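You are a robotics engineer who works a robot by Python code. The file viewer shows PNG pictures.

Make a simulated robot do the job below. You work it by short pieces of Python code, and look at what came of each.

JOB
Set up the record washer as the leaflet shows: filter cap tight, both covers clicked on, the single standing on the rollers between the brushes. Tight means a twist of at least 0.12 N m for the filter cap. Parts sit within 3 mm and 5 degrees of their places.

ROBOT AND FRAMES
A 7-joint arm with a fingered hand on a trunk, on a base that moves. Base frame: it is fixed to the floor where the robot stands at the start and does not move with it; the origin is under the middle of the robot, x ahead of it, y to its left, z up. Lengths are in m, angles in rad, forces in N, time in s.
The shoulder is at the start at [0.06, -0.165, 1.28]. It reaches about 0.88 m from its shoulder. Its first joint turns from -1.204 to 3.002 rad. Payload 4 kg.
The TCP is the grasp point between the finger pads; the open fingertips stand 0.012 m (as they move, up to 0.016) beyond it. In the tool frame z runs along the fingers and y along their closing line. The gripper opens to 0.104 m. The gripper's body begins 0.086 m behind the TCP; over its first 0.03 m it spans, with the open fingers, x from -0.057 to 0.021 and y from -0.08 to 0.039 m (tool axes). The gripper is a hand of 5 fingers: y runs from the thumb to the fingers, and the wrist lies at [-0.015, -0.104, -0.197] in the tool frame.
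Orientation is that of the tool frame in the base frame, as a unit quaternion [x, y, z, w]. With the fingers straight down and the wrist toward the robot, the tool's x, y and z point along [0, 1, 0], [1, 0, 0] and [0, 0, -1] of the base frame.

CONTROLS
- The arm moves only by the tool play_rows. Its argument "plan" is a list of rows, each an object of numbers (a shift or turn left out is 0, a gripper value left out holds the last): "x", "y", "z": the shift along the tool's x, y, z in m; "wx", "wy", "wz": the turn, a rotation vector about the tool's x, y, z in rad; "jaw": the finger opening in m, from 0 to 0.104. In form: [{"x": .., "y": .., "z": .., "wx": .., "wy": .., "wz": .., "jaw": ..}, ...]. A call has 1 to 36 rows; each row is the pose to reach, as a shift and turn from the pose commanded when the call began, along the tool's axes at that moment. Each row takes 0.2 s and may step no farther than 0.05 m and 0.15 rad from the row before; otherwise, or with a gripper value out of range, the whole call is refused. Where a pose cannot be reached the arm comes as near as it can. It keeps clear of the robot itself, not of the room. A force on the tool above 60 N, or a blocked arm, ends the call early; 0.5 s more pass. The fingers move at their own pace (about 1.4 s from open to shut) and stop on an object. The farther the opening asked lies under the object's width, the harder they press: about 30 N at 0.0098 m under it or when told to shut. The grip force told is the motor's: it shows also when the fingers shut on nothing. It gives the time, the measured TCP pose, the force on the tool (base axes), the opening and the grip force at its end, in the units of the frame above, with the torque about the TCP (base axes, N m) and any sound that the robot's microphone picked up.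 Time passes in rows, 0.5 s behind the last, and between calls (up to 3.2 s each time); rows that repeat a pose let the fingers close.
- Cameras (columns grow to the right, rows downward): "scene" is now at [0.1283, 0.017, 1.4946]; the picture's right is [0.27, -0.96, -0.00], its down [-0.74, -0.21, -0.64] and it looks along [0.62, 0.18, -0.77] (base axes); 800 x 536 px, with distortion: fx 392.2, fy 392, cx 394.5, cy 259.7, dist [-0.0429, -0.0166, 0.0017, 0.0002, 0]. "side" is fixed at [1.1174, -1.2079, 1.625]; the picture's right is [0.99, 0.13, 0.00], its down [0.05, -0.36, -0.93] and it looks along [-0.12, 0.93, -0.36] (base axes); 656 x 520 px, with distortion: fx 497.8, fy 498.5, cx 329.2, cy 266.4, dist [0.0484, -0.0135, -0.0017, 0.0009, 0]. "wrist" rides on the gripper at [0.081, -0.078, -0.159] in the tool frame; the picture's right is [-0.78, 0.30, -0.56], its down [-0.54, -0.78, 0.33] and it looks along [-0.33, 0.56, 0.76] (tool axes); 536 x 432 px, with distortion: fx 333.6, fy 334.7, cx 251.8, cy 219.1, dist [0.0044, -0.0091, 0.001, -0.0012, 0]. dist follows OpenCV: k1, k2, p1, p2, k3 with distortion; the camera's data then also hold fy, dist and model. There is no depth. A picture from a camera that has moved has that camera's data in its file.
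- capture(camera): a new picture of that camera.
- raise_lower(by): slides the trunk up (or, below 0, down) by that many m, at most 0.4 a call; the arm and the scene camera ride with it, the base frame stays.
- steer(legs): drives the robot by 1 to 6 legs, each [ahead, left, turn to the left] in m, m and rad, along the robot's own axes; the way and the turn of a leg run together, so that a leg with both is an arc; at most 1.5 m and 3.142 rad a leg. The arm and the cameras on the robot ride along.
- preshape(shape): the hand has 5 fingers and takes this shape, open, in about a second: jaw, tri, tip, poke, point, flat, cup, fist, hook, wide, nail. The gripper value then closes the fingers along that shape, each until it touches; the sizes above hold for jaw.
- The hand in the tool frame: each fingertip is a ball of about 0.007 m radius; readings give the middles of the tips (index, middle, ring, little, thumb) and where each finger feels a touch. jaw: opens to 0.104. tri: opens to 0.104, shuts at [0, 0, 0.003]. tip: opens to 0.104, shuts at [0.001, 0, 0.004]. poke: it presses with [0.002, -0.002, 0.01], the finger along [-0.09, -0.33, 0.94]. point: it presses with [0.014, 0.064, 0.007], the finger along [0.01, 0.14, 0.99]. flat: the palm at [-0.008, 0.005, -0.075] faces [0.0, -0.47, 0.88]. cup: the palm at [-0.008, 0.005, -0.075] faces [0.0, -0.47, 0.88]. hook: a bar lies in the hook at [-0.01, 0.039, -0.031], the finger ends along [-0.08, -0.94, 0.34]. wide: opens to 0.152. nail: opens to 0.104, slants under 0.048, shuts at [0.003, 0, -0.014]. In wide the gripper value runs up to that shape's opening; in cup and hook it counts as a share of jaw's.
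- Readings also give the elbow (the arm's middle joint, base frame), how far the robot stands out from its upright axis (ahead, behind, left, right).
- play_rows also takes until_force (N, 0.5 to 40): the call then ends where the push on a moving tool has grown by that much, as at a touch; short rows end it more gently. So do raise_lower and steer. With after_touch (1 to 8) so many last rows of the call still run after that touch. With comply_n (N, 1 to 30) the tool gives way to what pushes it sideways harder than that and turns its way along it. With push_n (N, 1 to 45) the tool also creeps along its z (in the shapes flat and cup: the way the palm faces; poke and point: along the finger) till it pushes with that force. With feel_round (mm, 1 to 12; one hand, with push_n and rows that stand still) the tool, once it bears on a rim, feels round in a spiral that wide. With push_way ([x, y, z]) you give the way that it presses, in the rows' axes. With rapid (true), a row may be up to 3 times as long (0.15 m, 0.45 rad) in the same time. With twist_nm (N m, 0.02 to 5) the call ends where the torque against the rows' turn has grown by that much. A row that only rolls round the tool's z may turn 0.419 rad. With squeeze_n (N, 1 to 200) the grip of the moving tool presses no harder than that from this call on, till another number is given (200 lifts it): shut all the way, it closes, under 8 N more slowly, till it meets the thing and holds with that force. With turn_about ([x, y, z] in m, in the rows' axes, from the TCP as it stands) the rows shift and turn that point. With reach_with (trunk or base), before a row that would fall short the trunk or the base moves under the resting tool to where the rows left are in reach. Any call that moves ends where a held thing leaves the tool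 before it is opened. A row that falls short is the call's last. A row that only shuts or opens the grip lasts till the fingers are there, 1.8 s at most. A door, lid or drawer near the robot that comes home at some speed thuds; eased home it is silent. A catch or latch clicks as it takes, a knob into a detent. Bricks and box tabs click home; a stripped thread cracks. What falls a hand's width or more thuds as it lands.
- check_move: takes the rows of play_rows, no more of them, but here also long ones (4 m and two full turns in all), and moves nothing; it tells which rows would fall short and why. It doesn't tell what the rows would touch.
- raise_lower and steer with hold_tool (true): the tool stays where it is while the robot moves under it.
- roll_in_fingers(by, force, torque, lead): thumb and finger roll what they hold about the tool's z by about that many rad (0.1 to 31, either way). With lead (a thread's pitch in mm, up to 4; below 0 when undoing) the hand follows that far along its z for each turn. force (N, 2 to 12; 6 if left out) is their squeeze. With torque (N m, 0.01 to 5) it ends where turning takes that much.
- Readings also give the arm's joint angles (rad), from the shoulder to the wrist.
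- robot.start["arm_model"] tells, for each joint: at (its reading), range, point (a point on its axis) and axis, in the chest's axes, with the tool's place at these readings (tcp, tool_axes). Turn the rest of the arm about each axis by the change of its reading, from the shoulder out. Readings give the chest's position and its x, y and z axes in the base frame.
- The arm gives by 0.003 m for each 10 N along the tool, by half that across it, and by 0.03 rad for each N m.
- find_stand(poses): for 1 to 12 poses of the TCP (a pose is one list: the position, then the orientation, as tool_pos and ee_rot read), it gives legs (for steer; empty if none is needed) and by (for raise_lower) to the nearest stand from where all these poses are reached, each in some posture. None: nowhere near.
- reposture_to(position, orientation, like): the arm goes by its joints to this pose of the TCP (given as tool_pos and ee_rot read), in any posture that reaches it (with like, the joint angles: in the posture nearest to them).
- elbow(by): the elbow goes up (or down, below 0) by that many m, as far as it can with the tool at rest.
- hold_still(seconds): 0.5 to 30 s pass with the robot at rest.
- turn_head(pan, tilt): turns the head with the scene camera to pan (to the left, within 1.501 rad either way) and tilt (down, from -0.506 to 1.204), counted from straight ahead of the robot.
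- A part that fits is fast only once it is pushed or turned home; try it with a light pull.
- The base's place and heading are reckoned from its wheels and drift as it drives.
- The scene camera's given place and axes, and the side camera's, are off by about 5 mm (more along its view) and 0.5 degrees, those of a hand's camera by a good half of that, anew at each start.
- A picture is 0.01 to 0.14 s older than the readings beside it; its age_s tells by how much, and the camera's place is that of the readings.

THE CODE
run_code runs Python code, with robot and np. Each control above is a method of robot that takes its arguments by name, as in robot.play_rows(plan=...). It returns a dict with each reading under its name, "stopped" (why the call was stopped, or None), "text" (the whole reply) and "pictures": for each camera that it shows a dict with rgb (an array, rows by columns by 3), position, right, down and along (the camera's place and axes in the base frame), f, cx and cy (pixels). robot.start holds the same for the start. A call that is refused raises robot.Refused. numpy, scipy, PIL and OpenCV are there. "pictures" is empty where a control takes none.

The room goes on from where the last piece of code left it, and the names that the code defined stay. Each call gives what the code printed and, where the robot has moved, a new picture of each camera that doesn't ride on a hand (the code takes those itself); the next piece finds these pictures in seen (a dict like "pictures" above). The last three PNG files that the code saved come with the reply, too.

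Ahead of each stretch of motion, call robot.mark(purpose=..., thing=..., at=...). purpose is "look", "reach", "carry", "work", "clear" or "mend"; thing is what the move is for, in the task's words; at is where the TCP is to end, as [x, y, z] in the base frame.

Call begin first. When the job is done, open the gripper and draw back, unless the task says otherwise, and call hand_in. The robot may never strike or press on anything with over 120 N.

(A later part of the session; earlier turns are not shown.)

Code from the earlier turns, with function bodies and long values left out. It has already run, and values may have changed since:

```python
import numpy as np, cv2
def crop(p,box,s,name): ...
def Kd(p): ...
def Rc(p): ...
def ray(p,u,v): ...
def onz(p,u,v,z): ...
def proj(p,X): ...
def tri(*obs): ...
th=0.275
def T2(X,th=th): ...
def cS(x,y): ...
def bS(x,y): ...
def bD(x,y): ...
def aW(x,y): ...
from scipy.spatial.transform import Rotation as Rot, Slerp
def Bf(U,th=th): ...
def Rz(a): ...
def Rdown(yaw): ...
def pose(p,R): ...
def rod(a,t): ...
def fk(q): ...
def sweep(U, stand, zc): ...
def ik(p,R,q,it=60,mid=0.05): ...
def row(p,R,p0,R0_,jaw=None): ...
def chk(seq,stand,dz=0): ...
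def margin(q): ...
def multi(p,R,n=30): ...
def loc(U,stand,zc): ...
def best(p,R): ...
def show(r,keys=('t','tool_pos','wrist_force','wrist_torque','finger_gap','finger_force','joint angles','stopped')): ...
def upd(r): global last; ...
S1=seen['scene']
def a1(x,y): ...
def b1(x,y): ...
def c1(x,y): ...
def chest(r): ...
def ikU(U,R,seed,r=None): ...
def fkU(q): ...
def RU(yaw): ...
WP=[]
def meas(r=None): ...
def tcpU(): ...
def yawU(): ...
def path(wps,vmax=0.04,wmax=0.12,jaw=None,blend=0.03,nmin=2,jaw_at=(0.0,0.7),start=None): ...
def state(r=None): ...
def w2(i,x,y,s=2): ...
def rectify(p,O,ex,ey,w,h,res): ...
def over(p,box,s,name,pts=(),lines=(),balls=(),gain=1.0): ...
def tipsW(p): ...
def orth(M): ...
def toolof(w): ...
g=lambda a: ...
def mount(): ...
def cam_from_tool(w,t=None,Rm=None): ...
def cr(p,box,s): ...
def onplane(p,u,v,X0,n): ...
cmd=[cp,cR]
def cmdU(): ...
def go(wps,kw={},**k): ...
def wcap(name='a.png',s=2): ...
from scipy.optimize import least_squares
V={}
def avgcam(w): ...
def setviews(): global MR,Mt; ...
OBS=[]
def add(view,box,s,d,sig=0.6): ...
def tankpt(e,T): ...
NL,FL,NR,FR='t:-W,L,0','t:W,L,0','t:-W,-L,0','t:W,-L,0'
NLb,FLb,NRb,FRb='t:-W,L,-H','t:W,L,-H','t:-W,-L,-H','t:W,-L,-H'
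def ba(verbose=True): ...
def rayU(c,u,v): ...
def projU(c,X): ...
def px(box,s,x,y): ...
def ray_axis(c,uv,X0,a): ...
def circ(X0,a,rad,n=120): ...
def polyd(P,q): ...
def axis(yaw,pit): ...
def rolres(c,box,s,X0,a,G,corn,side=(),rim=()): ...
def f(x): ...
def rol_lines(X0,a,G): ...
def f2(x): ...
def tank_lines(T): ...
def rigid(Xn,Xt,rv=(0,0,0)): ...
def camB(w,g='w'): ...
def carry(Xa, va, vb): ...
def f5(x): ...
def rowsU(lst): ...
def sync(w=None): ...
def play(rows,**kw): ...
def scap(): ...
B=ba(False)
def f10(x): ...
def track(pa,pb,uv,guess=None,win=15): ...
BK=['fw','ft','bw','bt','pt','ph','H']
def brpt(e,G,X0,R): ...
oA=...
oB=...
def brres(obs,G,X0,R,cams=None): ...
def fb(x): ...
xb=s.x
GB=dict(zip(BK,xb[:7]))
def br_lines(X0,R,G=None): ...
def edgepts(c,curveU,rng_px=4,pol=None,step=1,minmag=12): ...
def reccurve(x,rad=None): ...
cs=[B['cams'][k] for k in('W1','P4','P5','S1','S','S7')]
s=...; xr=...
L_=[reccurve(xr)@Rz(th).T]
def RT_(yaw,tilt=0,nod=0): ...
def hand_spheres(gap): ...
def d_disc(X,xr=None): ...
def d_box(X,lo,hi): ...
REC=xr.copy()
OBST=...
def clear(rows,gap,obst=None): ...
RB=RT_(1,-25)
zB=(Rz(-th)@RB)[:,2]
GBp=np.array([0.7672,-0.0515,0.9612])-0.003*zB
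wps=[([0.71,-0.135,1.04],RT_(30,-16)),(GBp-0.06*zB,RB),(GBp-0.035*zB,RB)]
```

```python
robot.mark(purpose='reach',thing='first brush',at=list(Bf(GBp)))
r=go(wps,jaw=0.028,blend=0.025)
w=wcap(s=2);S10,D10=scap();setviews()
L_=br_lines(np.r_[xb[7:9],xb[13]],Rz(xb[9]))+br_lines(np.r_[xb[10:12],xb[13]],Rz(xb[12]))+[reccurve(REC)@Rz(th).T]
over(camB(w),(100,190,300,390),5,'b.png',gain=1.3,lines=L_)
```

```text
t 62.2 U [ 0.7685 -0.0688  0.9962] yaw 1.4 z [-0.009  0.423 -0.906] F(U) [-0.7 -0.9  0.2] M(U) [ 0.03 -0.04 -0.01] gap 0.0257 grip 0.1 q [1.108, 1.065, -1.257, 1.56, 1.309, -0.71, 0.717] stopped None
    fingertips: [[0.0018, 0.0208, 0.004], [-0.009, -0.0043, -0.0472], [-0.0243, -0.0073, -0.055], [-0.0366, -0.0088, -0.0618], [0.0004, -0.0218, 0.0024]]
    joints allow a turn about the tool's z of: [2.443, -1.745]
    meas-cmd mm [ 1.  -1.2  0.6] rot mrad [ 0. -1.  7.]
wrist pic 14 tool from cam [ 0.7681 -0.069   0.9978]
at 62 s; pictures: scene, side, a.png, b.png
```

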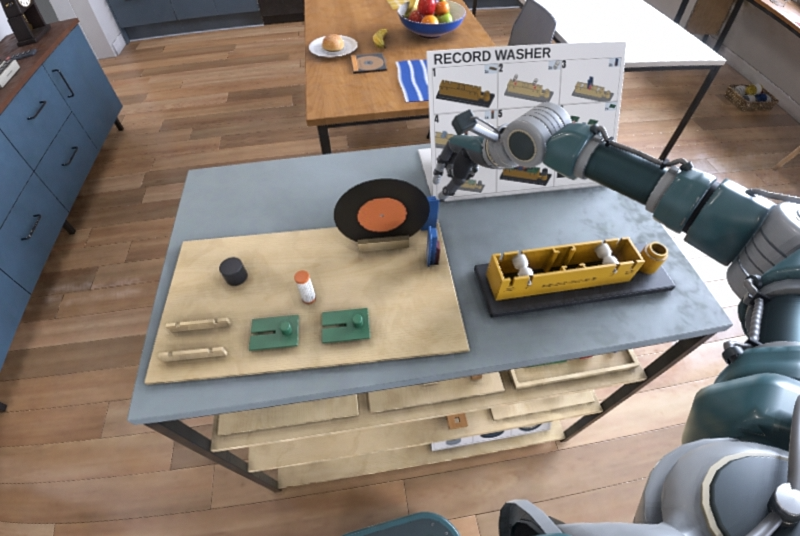

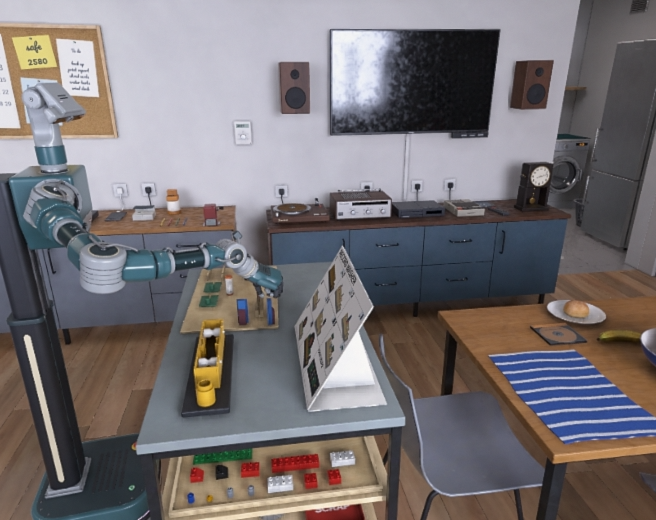

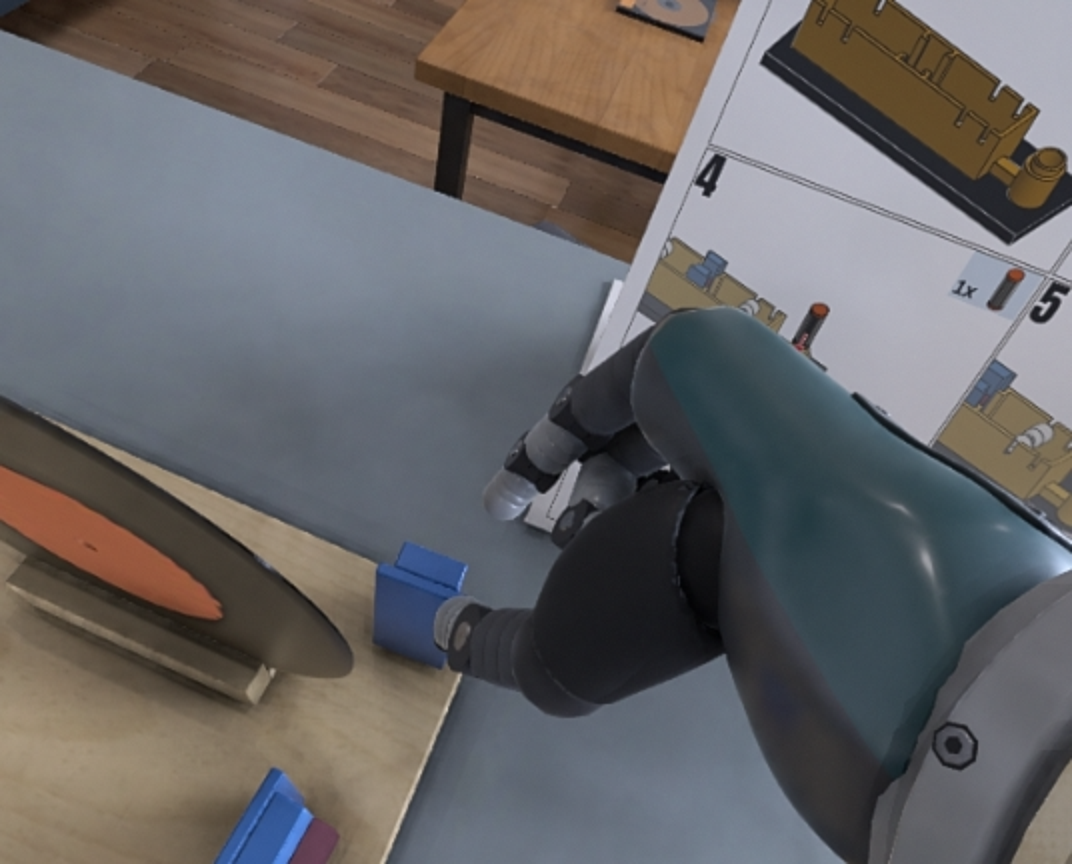

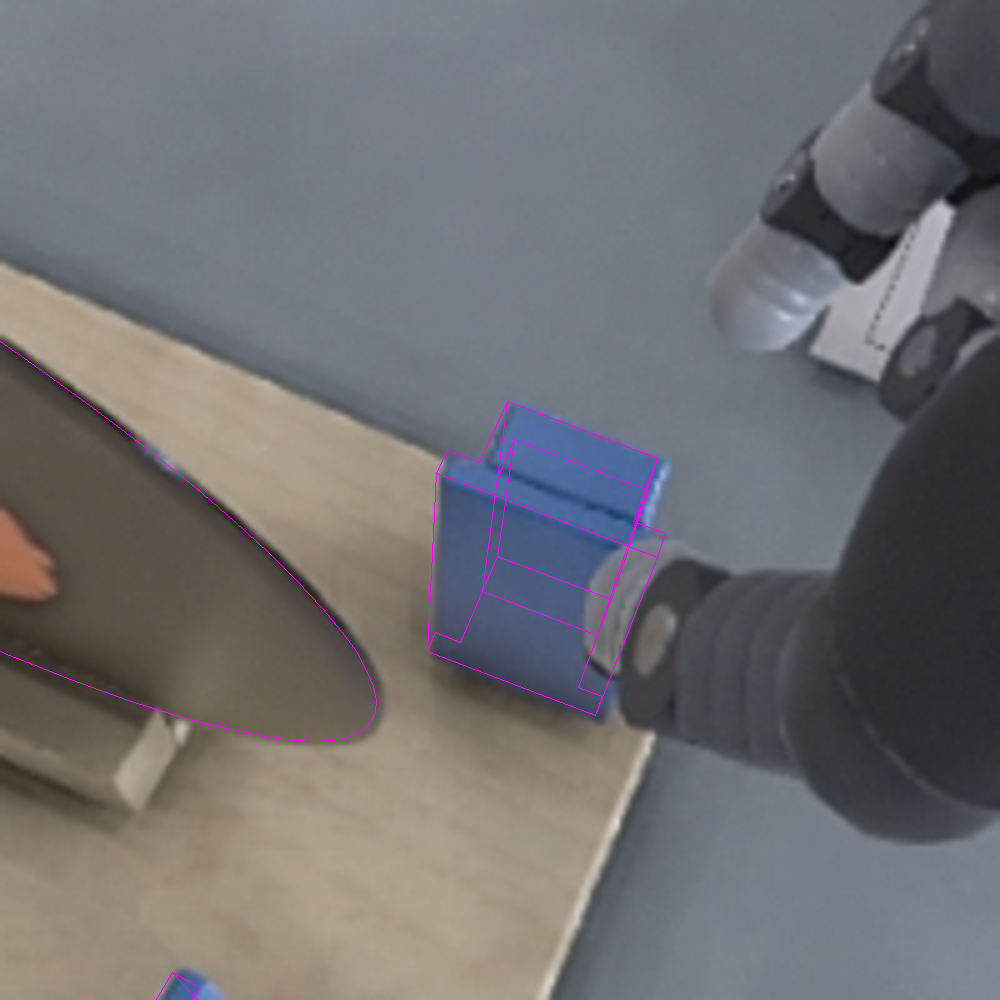

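```python
tgtp=GBp+[-0.0003,0.0003,-0.0008]
r=go([(tgtp,RT_(0.6,-25))],vmax=0.01,kw=dict(until_force=2.5))
if not r['stopped']:
    r=play([{'jaw':0.0}],squeeze_n=14)
w=wcap(None);S10,D10=scap();setviews()
over(camB(w),(130,190,310,370),6,'a.png',gain=1.3,lines=L_)
over(D10,(240,280,295,335),16,'c.png')
```

```text
t 64.4 U [ 0.7675 -0.0524  0.9639] yaw 0.8 z [-0.007  0.426 -0.905] F(U) [0.1 0.3 0.4] M(U) [ 0.02 -0.03  0.01] gap 0.0257 grip 0.0 q [1.056, 1.021, -1.271, 1.541, 1.223, -0.658, 0.782] stopped None
    fingertips: [[0.0018, 0.0208, 0.004], [-0.009, -0.0043, -0.0472], [-0.0243, -0.0073, -0.055], [-0.0366, -0.0088, -0.0618], [0.0004, -0.0218, 0.0024]]
    joints allow a turn about the tool's z of: [2.443, -0.175]
    meas-cmd mm [0.6 0.1 0.8] rot mrad [3. 1. 4.]
t 65.9 U [ 0.767  -0.0522  0.9639] yaw 0.8 z [-0.007  0.426 -0.905] F(U) [ 0.5 -0.  -0.3] M(U) [0.   0.01 0.  ] gap 0.0078 grip 13.8 q [1.056, 1.021, -1.271, 1.543, 1.222, -0.658, 0.785] stopped None
    mean force: [0.23, -0.01, 0.0]
    fingertips: [[0.0015, 0.0113, 0.0038], [-0.0091, -0.0028, -0.0523], [-0.0248, -0.0061, -0.0599], [-0.0367, -0.008, -0.0655], [-0.0001, -0.0127, 0.0031]]
    touch: [[0.0023, 0.0057, 0.0037], -, -, -, [0.0003, -0.0062, 0.0023]]
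    joints allow a turn about the tool's z of: [2.443, -0.175]
    meas-cmd mm [0.1 0.2 0.8] rot mrad [3. 1. 4.]
wrist pic 15 tool from cam [ 0.7674 -0.0542  0.9628]
at 66 s; pictures: scene, side, a.png, c.png
```

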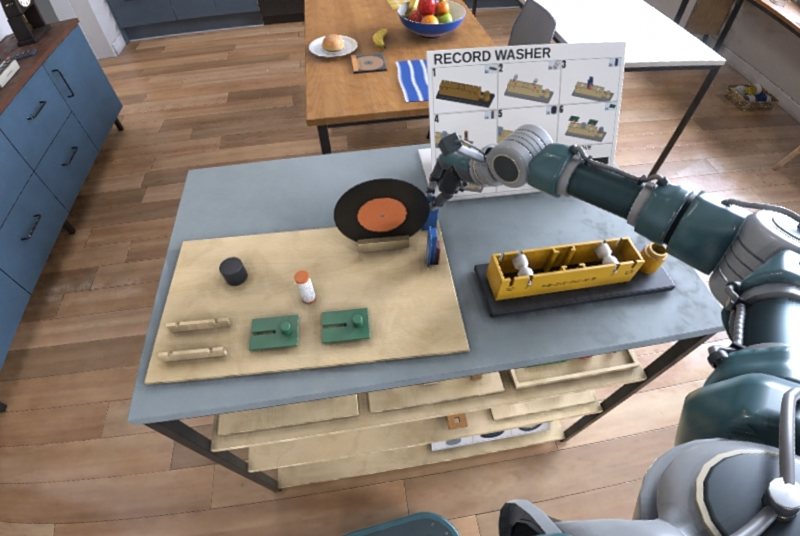

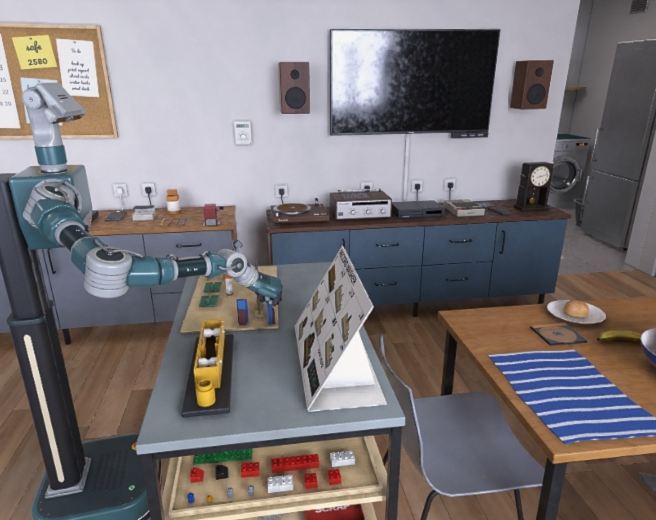

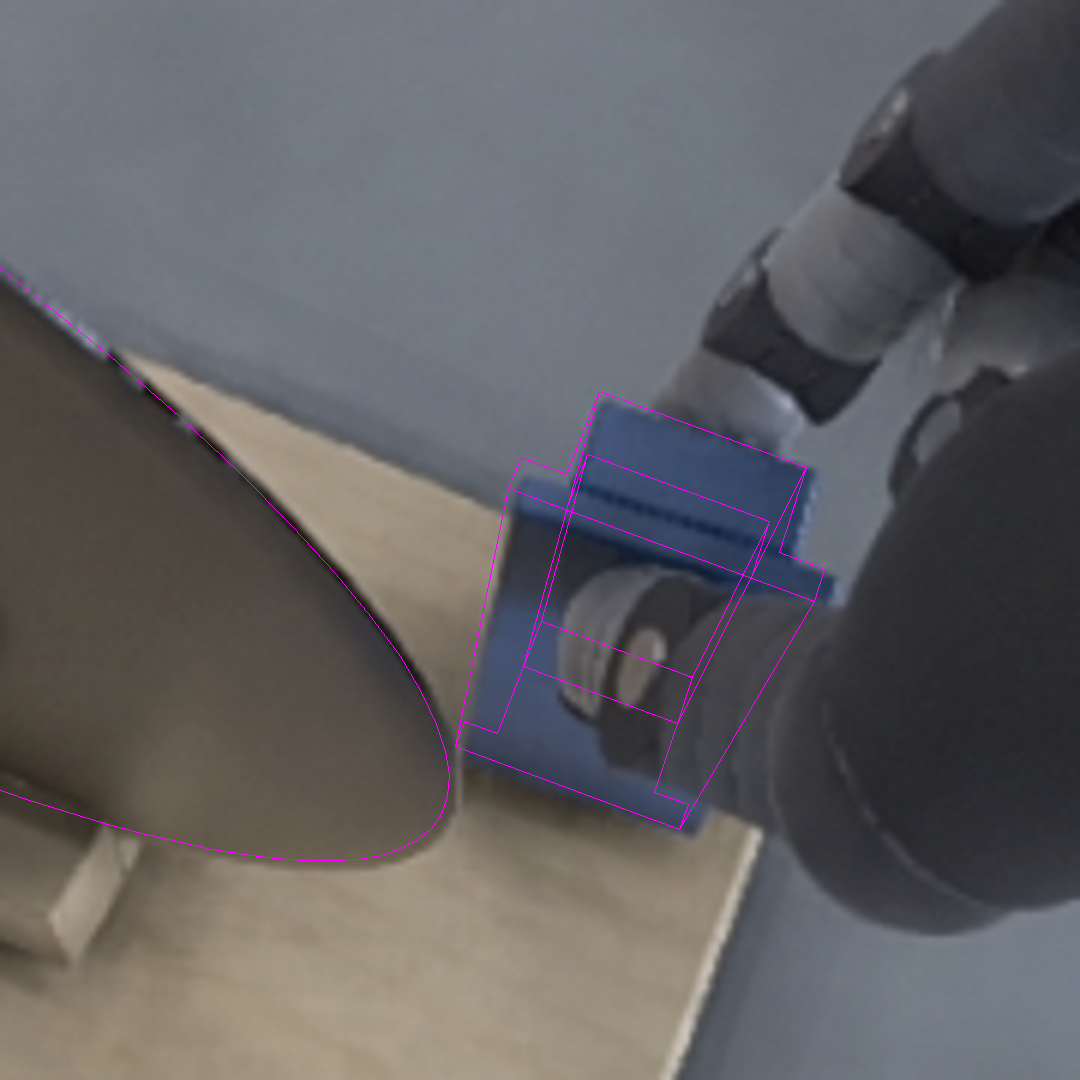

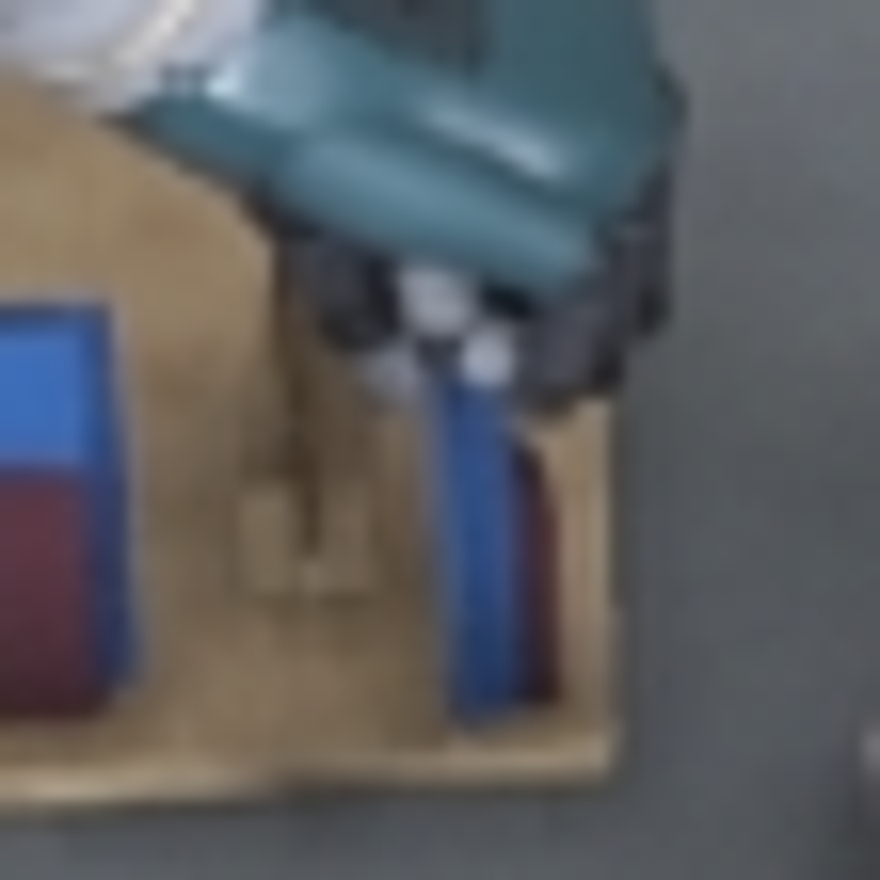

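```python
c0=cmdU()
robot.mark(purpose='carry',thing='first brush',at=list(Bf([0.5845,-0.264,0.971])))
wps=[(c0+[0.001,-0.008,0.025],None),([0.765,-0.12,1.04],None),([0.62,-0.245,1.065],None),([0.5845,-0.264,1.06],None),([0.5845,-0.264,1.042],None)]
print(clear(path(wps,start=tuple(cmd),blend=0.02),0.01))
r=go(wps,vmax=0.035,blend=0.02)
w=wcap(s=2);S11,D11=scap();setviews()
over(S11,(520,200,620,300),10,'b.png',gain=1.3)
over(D11,(175,290,235,375),12,'c.png')
```

```text
{'record': (0.0162, 0, [0.0, -0.018, -0.01]), 'brushA': (0.0406, 0, [0.0, -0.021, -0.017]), 'leaflet': (0.08, 0, [0.002, 0.036, -0.028]), 'filter': (0.2539, 0, [0.0, -0.013, 0.003]), 'table': (0.0731, 0, [0.0, 0.013, 0.004])}
t 68.7 U [ 0.5846 -0.2668  1.0424] yaw 0.8 z [-0.003  0.426 -0.905] F(U) [ 0.7 -0.1 -1. ] M(U) [-0.01  0.01  0.  ] gap 0.0078 grip 14.2 q [0.991, 1.812, -1.309, 1.859, 2.087, -0.564, -0.019] stopped None
    fingertips: [[0.001, 0.0111, 0.0041], [-0.0079, -0.0015, -0.0585], [-0.0261, -0.0041, -0.0663], [-0.0362, -0.0045, -0.0706], [-0.0001, -0.0127, 0.0031]]
    touch: [[0.0005, 0.007, 0.0042], -, -, -, [-0.0005, -0.0076, 0.0028]]
    joints allow a turn about the tool's z of: [2.967, -2.793]
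    meas-cmd mm [ 0.1 -2.8  0.4] rot mrad [ 4. -4.  3.]
wrist pic 16 tool from cam [ 0.5841 -0.2662  1.0403]
at 69 s; pictures: scene, side, a.png, b.png, c.png
```

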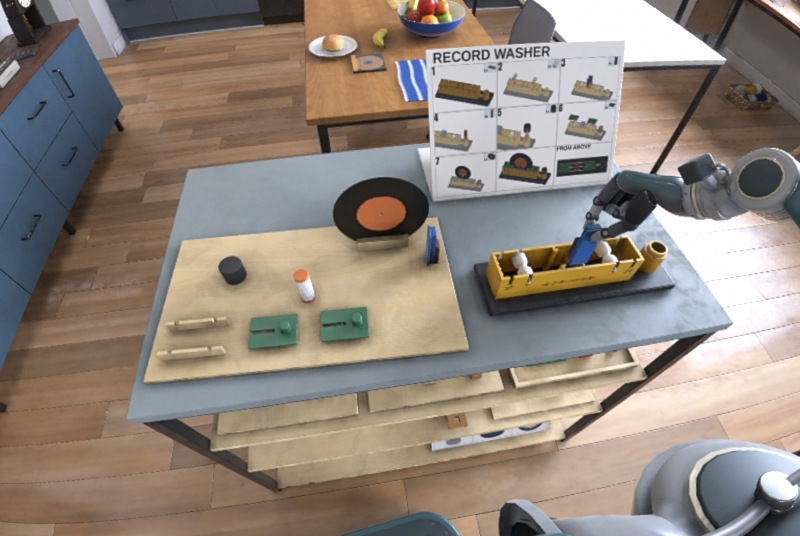

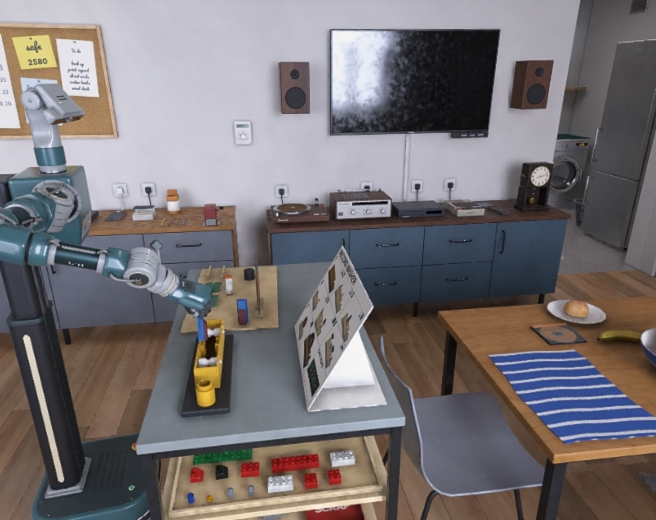

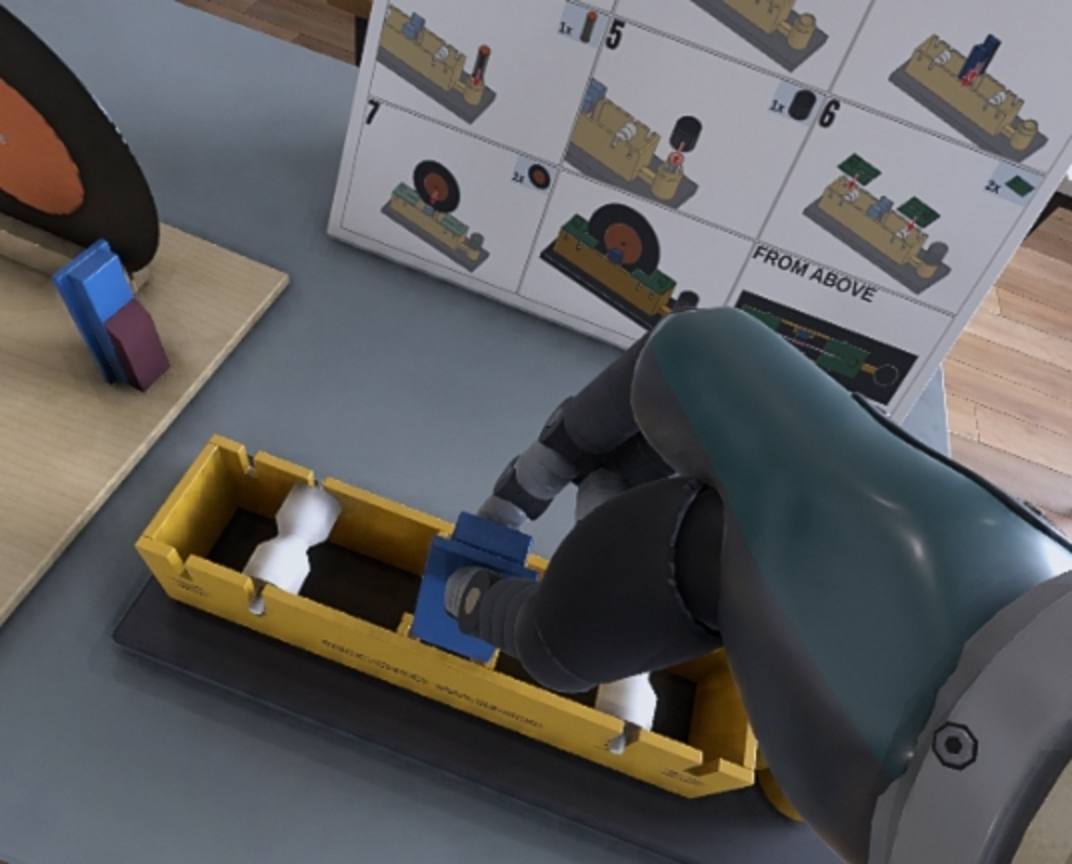

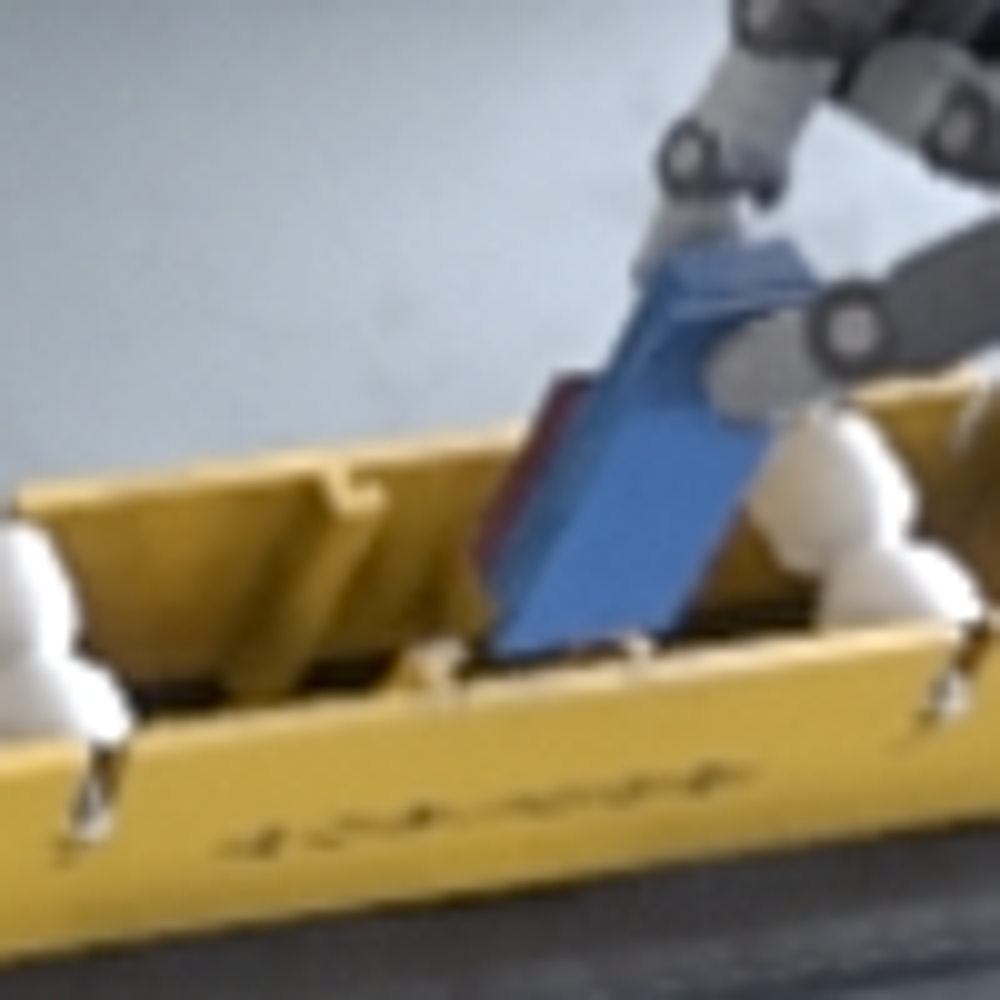

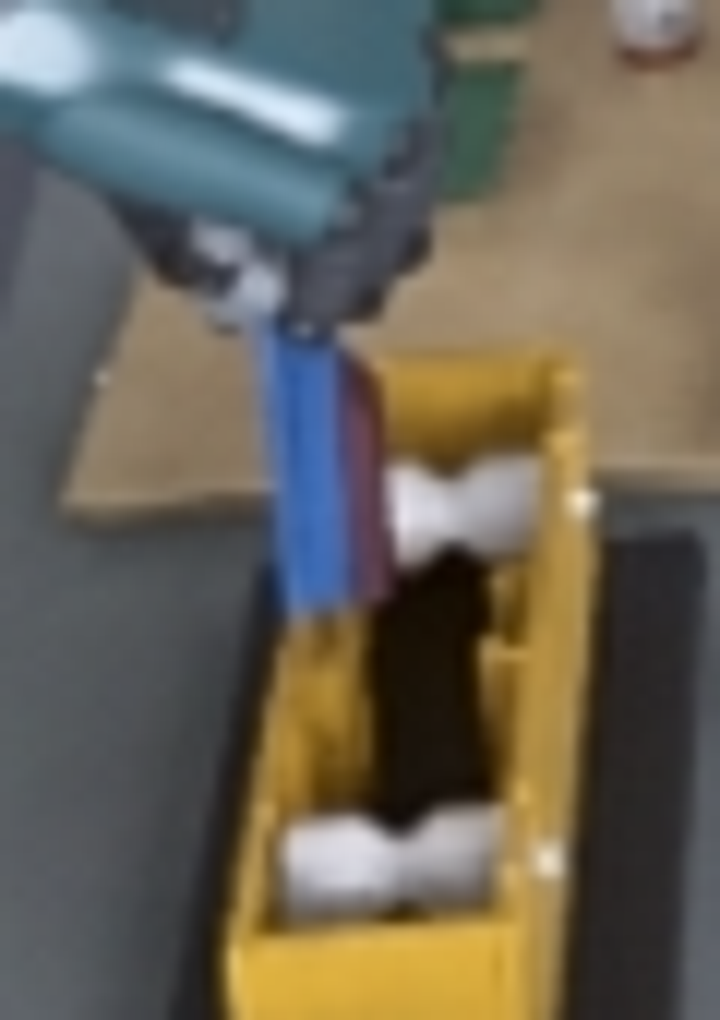

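```python
w=WP[16]
over(w,(185,240,285,350),10,'a.png',gain=1.6)
over(w,(55,205,215,335),7,'b.png',gain=1.4)
over(w,(15,110,105,205),11,'c.png',gain=1.4)
```

```text
at 69 s; pictures: a.png, b.png, c.png
```

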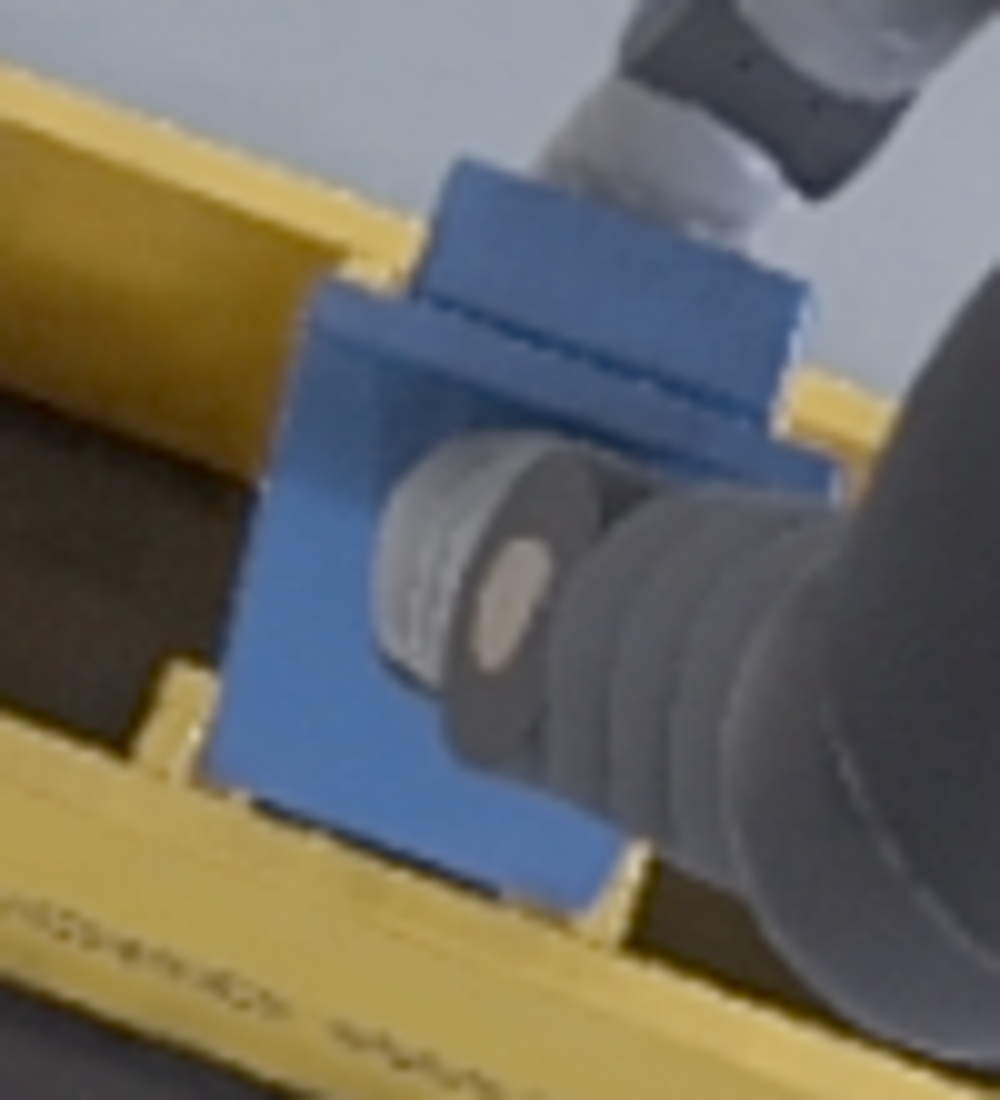

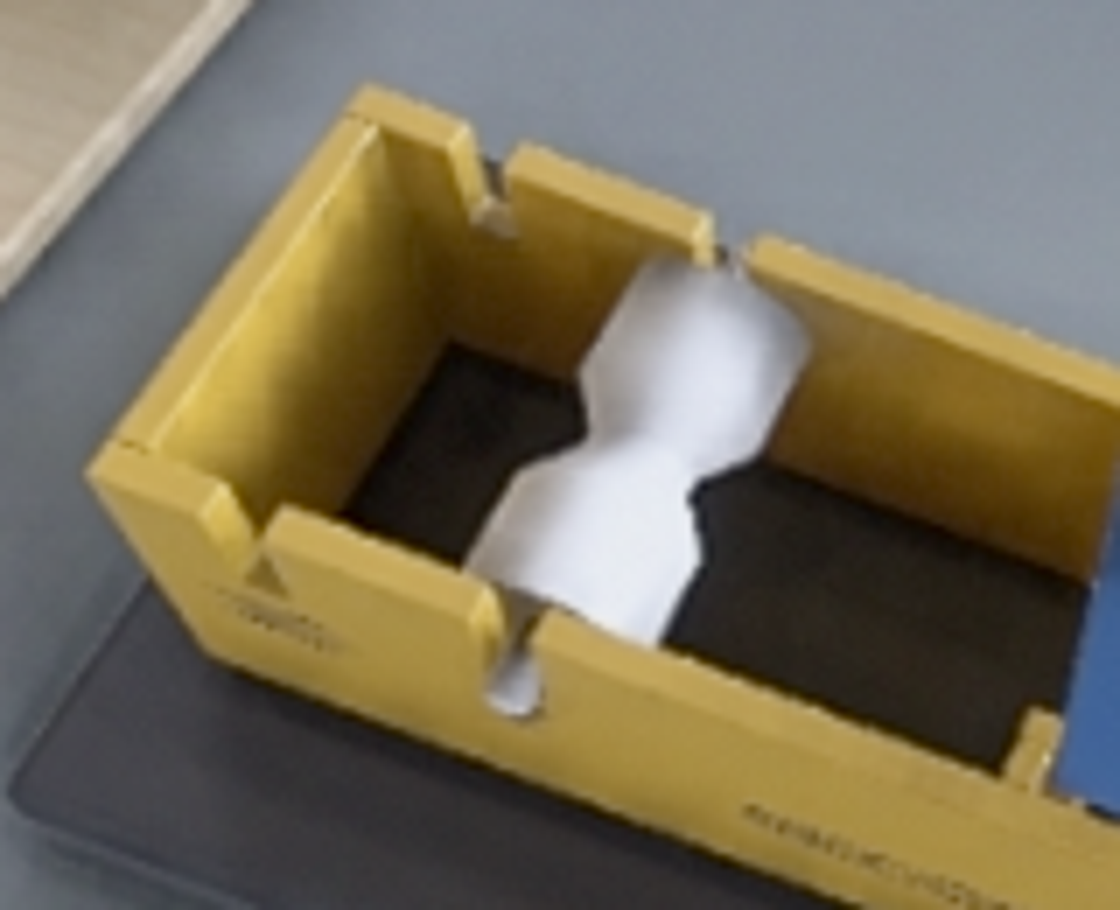

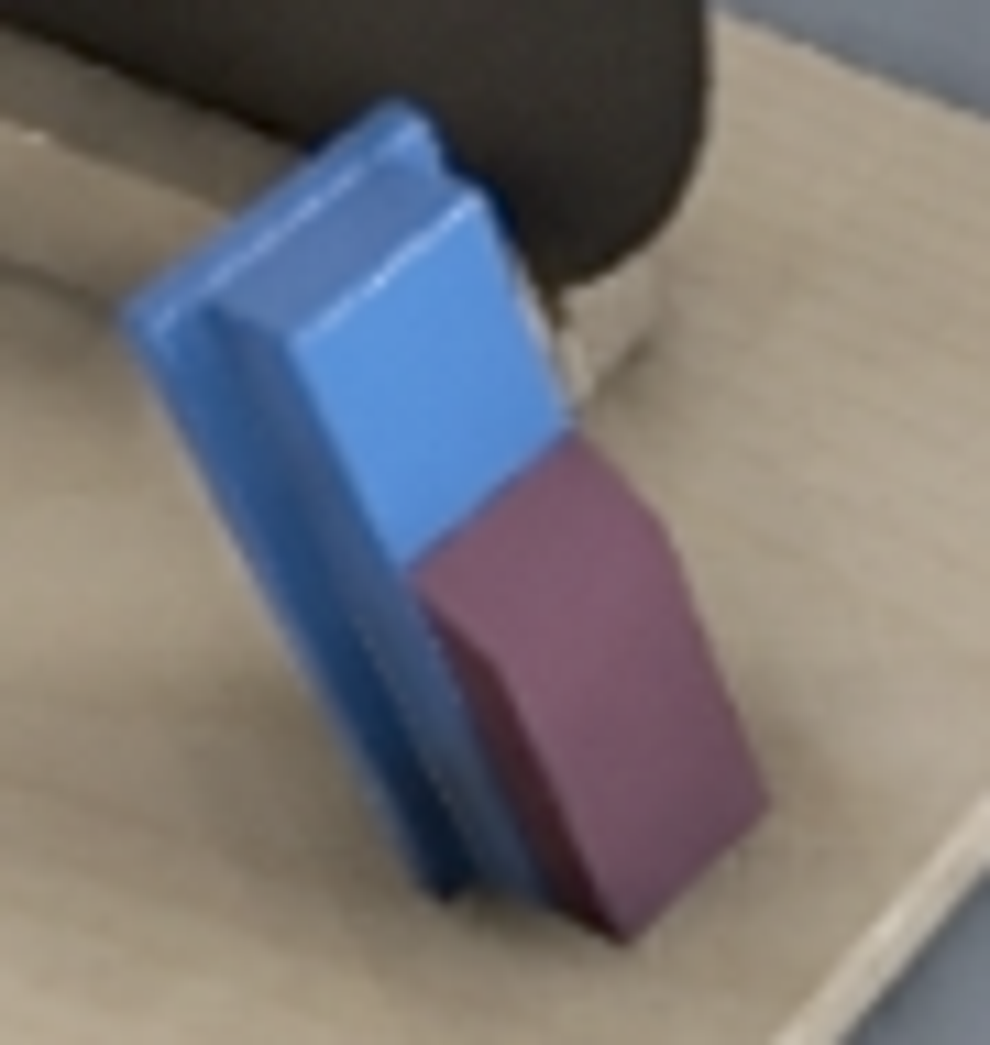

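```python
over(w,(280,310,410,420),8,'a.png',gain=1.4)
over(w,(260,0,536,210),4.5,'b.png',gain=1.2)
```

```text
at 69 s; pictures: a.png, b.png
```

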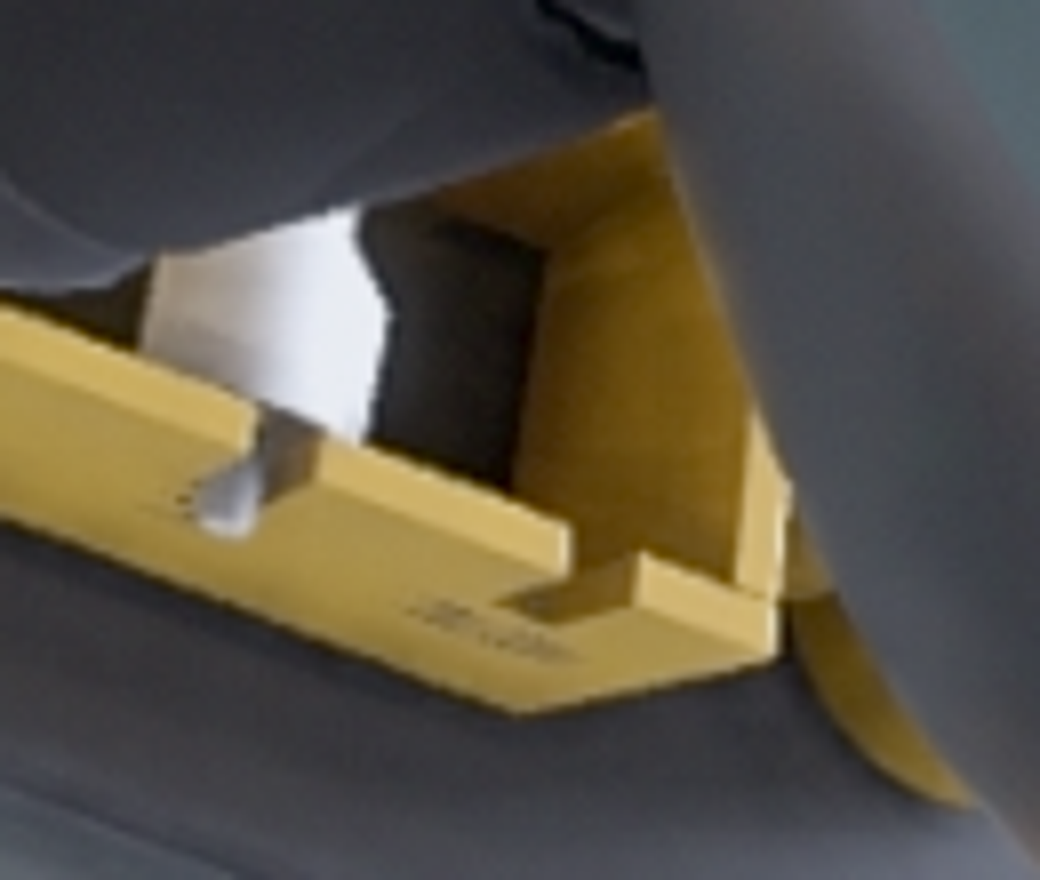

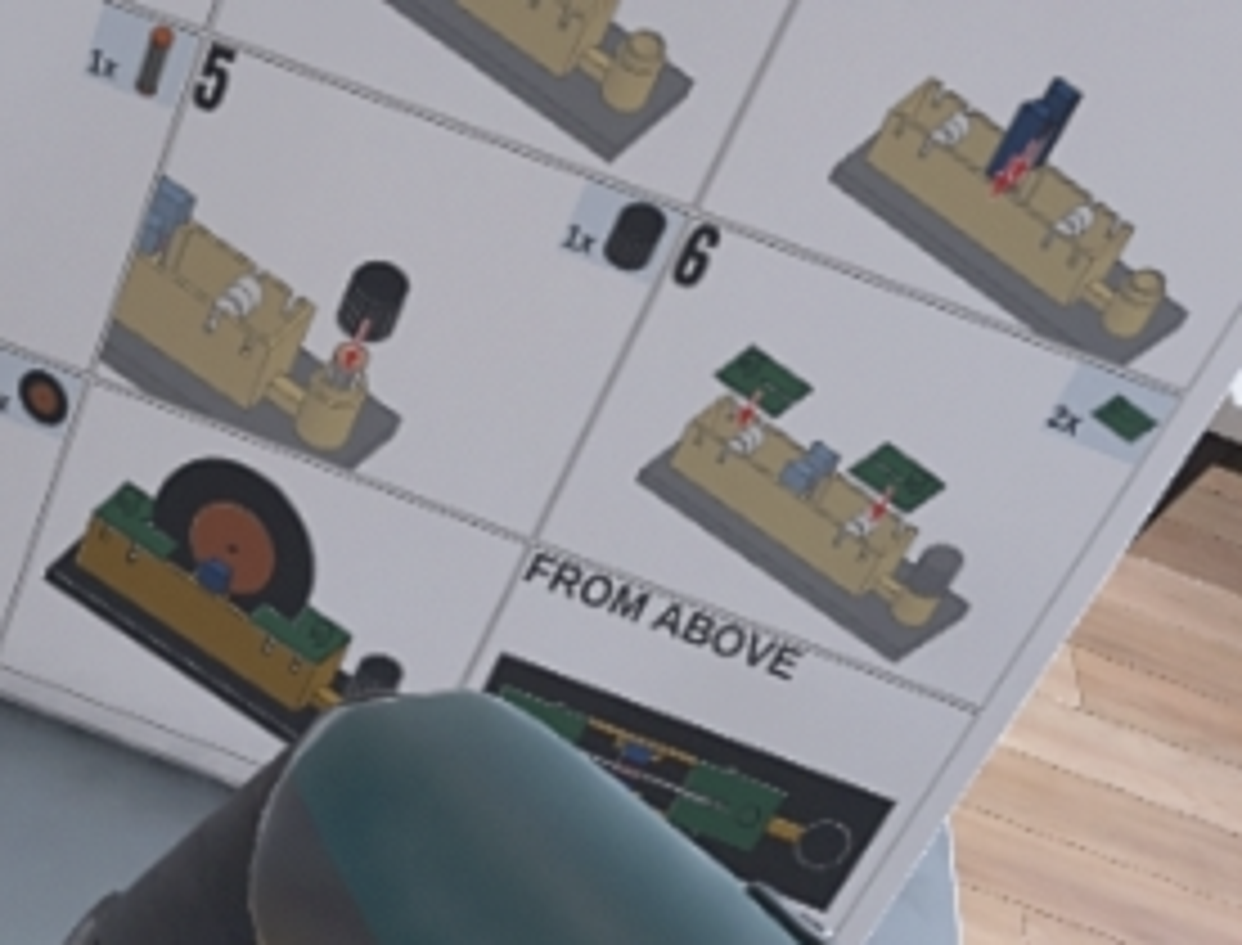

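```python
V['S11']=(S11,'s',0)
add('P16',(55,205),7,{FL:(368,82),NL:(84,472),NLb:(207,657),'t:W,s2+sw,0':(470,124),'t:W,s2-sw,0':(525,143),'t:W,s1+sw,0':(711,212),'t:W,s1-sw,0':(765,233),'t:-W+t,s2+sw,0':(227,483),'t:-W+t,s2-sw,0':(282,503),'t:-W+t,s1+sw,0':(495,585),'t:-W+t,s1-sw,0':(550,606),'t:W-t,L-t,-H':(452,340),'t:-W+t+cd,c1,0':(1033,705),'t:-W+t,c1,0':(1003,773)},0.5)
add('P16',(280,310),8,{NR:(778,657),NRb:(517,717),'t:-W+t,-s2+sw,0':(570,523),'t:-W+t,-s2-sw,0':(640,548),'t:-W+t,-s1+sw,0':(257,405),'t:-W+t,-s1-sw,0':(324,430),'t:-W+t,-L+t,0':(733,582),'t:W-t,-L+t,-H':(548,250)},0.5)
add('P16',(185,240),10,{'t:-W+t,-c1,0':(625,950)},0.5)
add('P16',(0,0),2,{'b:FR':(289,276)},0.7)
add('P13',(0,0),2,{'b:NR':(143,338),'b:FL':(704,138),NL:(285,499),FL:(418,562),'c1NR':(355,175),'c1FR':(433,231),'c1FL':(470,159),'c1NL':(400,104),'c2NR':(420,76),'c2FR':(486,126),'c2FL':(514,73),'c2NL':(456,22),'filt':(570,117),'knob1':(417,169),'knob2':(473,71)},0.7)
for o in list(OBS):
    if o[0]=='S1' and (o[1].startswith('t:') or o[1][:2] in('c1','c2','b:')):
        p1,er=track(S1,S11,[o[2:4]],win=11)
        if er[0]<12: OBS.append(('S11',o[1],float(p1[0,0]),float(p1[0,1]),0.6))
B=ba(False);T=B['T'];print({k:round(float(v),4) for k,v in T.items()},B['x'][:6]*1000)
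oA2=oA[1:]+[('P4',(290,70),9,{k:v for k,v in oA[0][3].items() if 'ph' not in k}),('P16',(15,110),11,{'0,fw,H':(395,95),'0,-fw,H':(115,322),'bt,bw,H':(482,190),'bt,-bw,H':(295,345),'pt,-bw,0':(627,947),'pt,bw,0':(772,808),'0,-fw,0':(425,890),'pt,-bw,ph':(505,660),'pt,bw,ph':(660,515)})]
oH=[('P16',(185,240),10,{'bt,bw,H':(461,152),'bt,-bw,H':(815,283),'ft,fw,H':(322,277),'0,fw,H':(305,320),'ft,-fw,H':(843,464),'0,fw,0':(203,778),'0,-fw,0':(580,917),'ft,bw,H':(410,297),'ft,-bw,H':(775,430)}),
('S11',(520,200),10,{'0,fw,0':(490,657),'0,-fw,0':(670,634),'0,fw,H':(668,318),'bt,-bw,H':(785,238),'bt,bw,H':(678,250),'pt,bw,0':(470,555)}),
('D',(175,290),12,{'0,-fw,0':(284,617),'pt,-bw,0':(394,597)})]
def fb2(x):
    G=dict(zip(BK,x[:7]))
    return np.array(brres(oA2,G,x[7:10],Rz(x[10]))+[1.5*a for a in brres(oH,G,x[11:14],Rot.from_rotvec(x[14:17]).as_matrix())])
s=least_squares(fb2,list(xb[:7])+[0.683,-0.0316,0.889,-1.66,0.579,-0.265,0.967,0,0,0],x_scale=0.001,loss='soft_l1');x2=s.x;GB=dict(zip(BK,x2[:7]))
sd=np.sqrt(np.diag(np.linalg.inv(s.jac.T@s.jac)))*0.7
print({k:round(float(v),4) for k,v in GB.items()},'A',x2[7:10],np.degrees(x2[10]),'held',x2[11:14],np.degrees(x2[14:17]),'sd',sd[11:]*1000,'rms',np.sqrt((s.fun**2).mean()))
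print('target back-bottom',tankpt('-W+t+0.001,0,0',T))
L_=br_lines(x2[11:14],Rot.from_rotvec(x2[14:17]).as_matrix())+tank_lines(T)
over(B['cams']['P16'],(185,240,285,350),10,'a.png',gain=1.6,lines=L_)
over(B['cams']['S11'],(520,200,620,300),10,'b.png',gain=1.3,lines=L_)
c=dict(B['cams']['D']);c['rgb']=D11['rgb'];over(c,(175,290,235,375),12,'c.png',lines=L_[:10]+tank_lines(T)[:2])
```

```text
{'cu': 0.6011, 'cv': -0.2629, 'zt': 0.9568, 'yaw': 0.0043, 'L': 0.1298, 'W': 0.0287, 't': 0.0047, 'H': 0.0604, 's1': 0.0792, 's2': 0.1121, 'sw': 0.0036, 'sd': 0.0173, 'c1': 0.0205, 'cd': 0.009, 'c2': 0.0118, 'zb': 0.8875, 'nl': 0.1785, 'nz': 0.0089} [-0.0935  1.7202 -5.931  -2.7069 -2.8468  2.0687]
{'fw': 0.0157, 'ft': 0.0032, 'bw': 0.0109, 'bt': 0.0132, 'pt': 0.0208, 'ph': 0.0445, 'H': 0.0813} A [ 0.6836 -0.032   0.8889] -95.08747152264718 held [ 0.5749 -0.2638  0.9682] [0.3756 1.6378 1.2295] sd [0.3302 0.3075 0.6335 4.3936 5.5246 8.7347] rms 0.6048381566141454
target back-bottom [ 0.5781 -0.263   0.9568]
at 69 s; pictures: a.png, b.png, c.png
```

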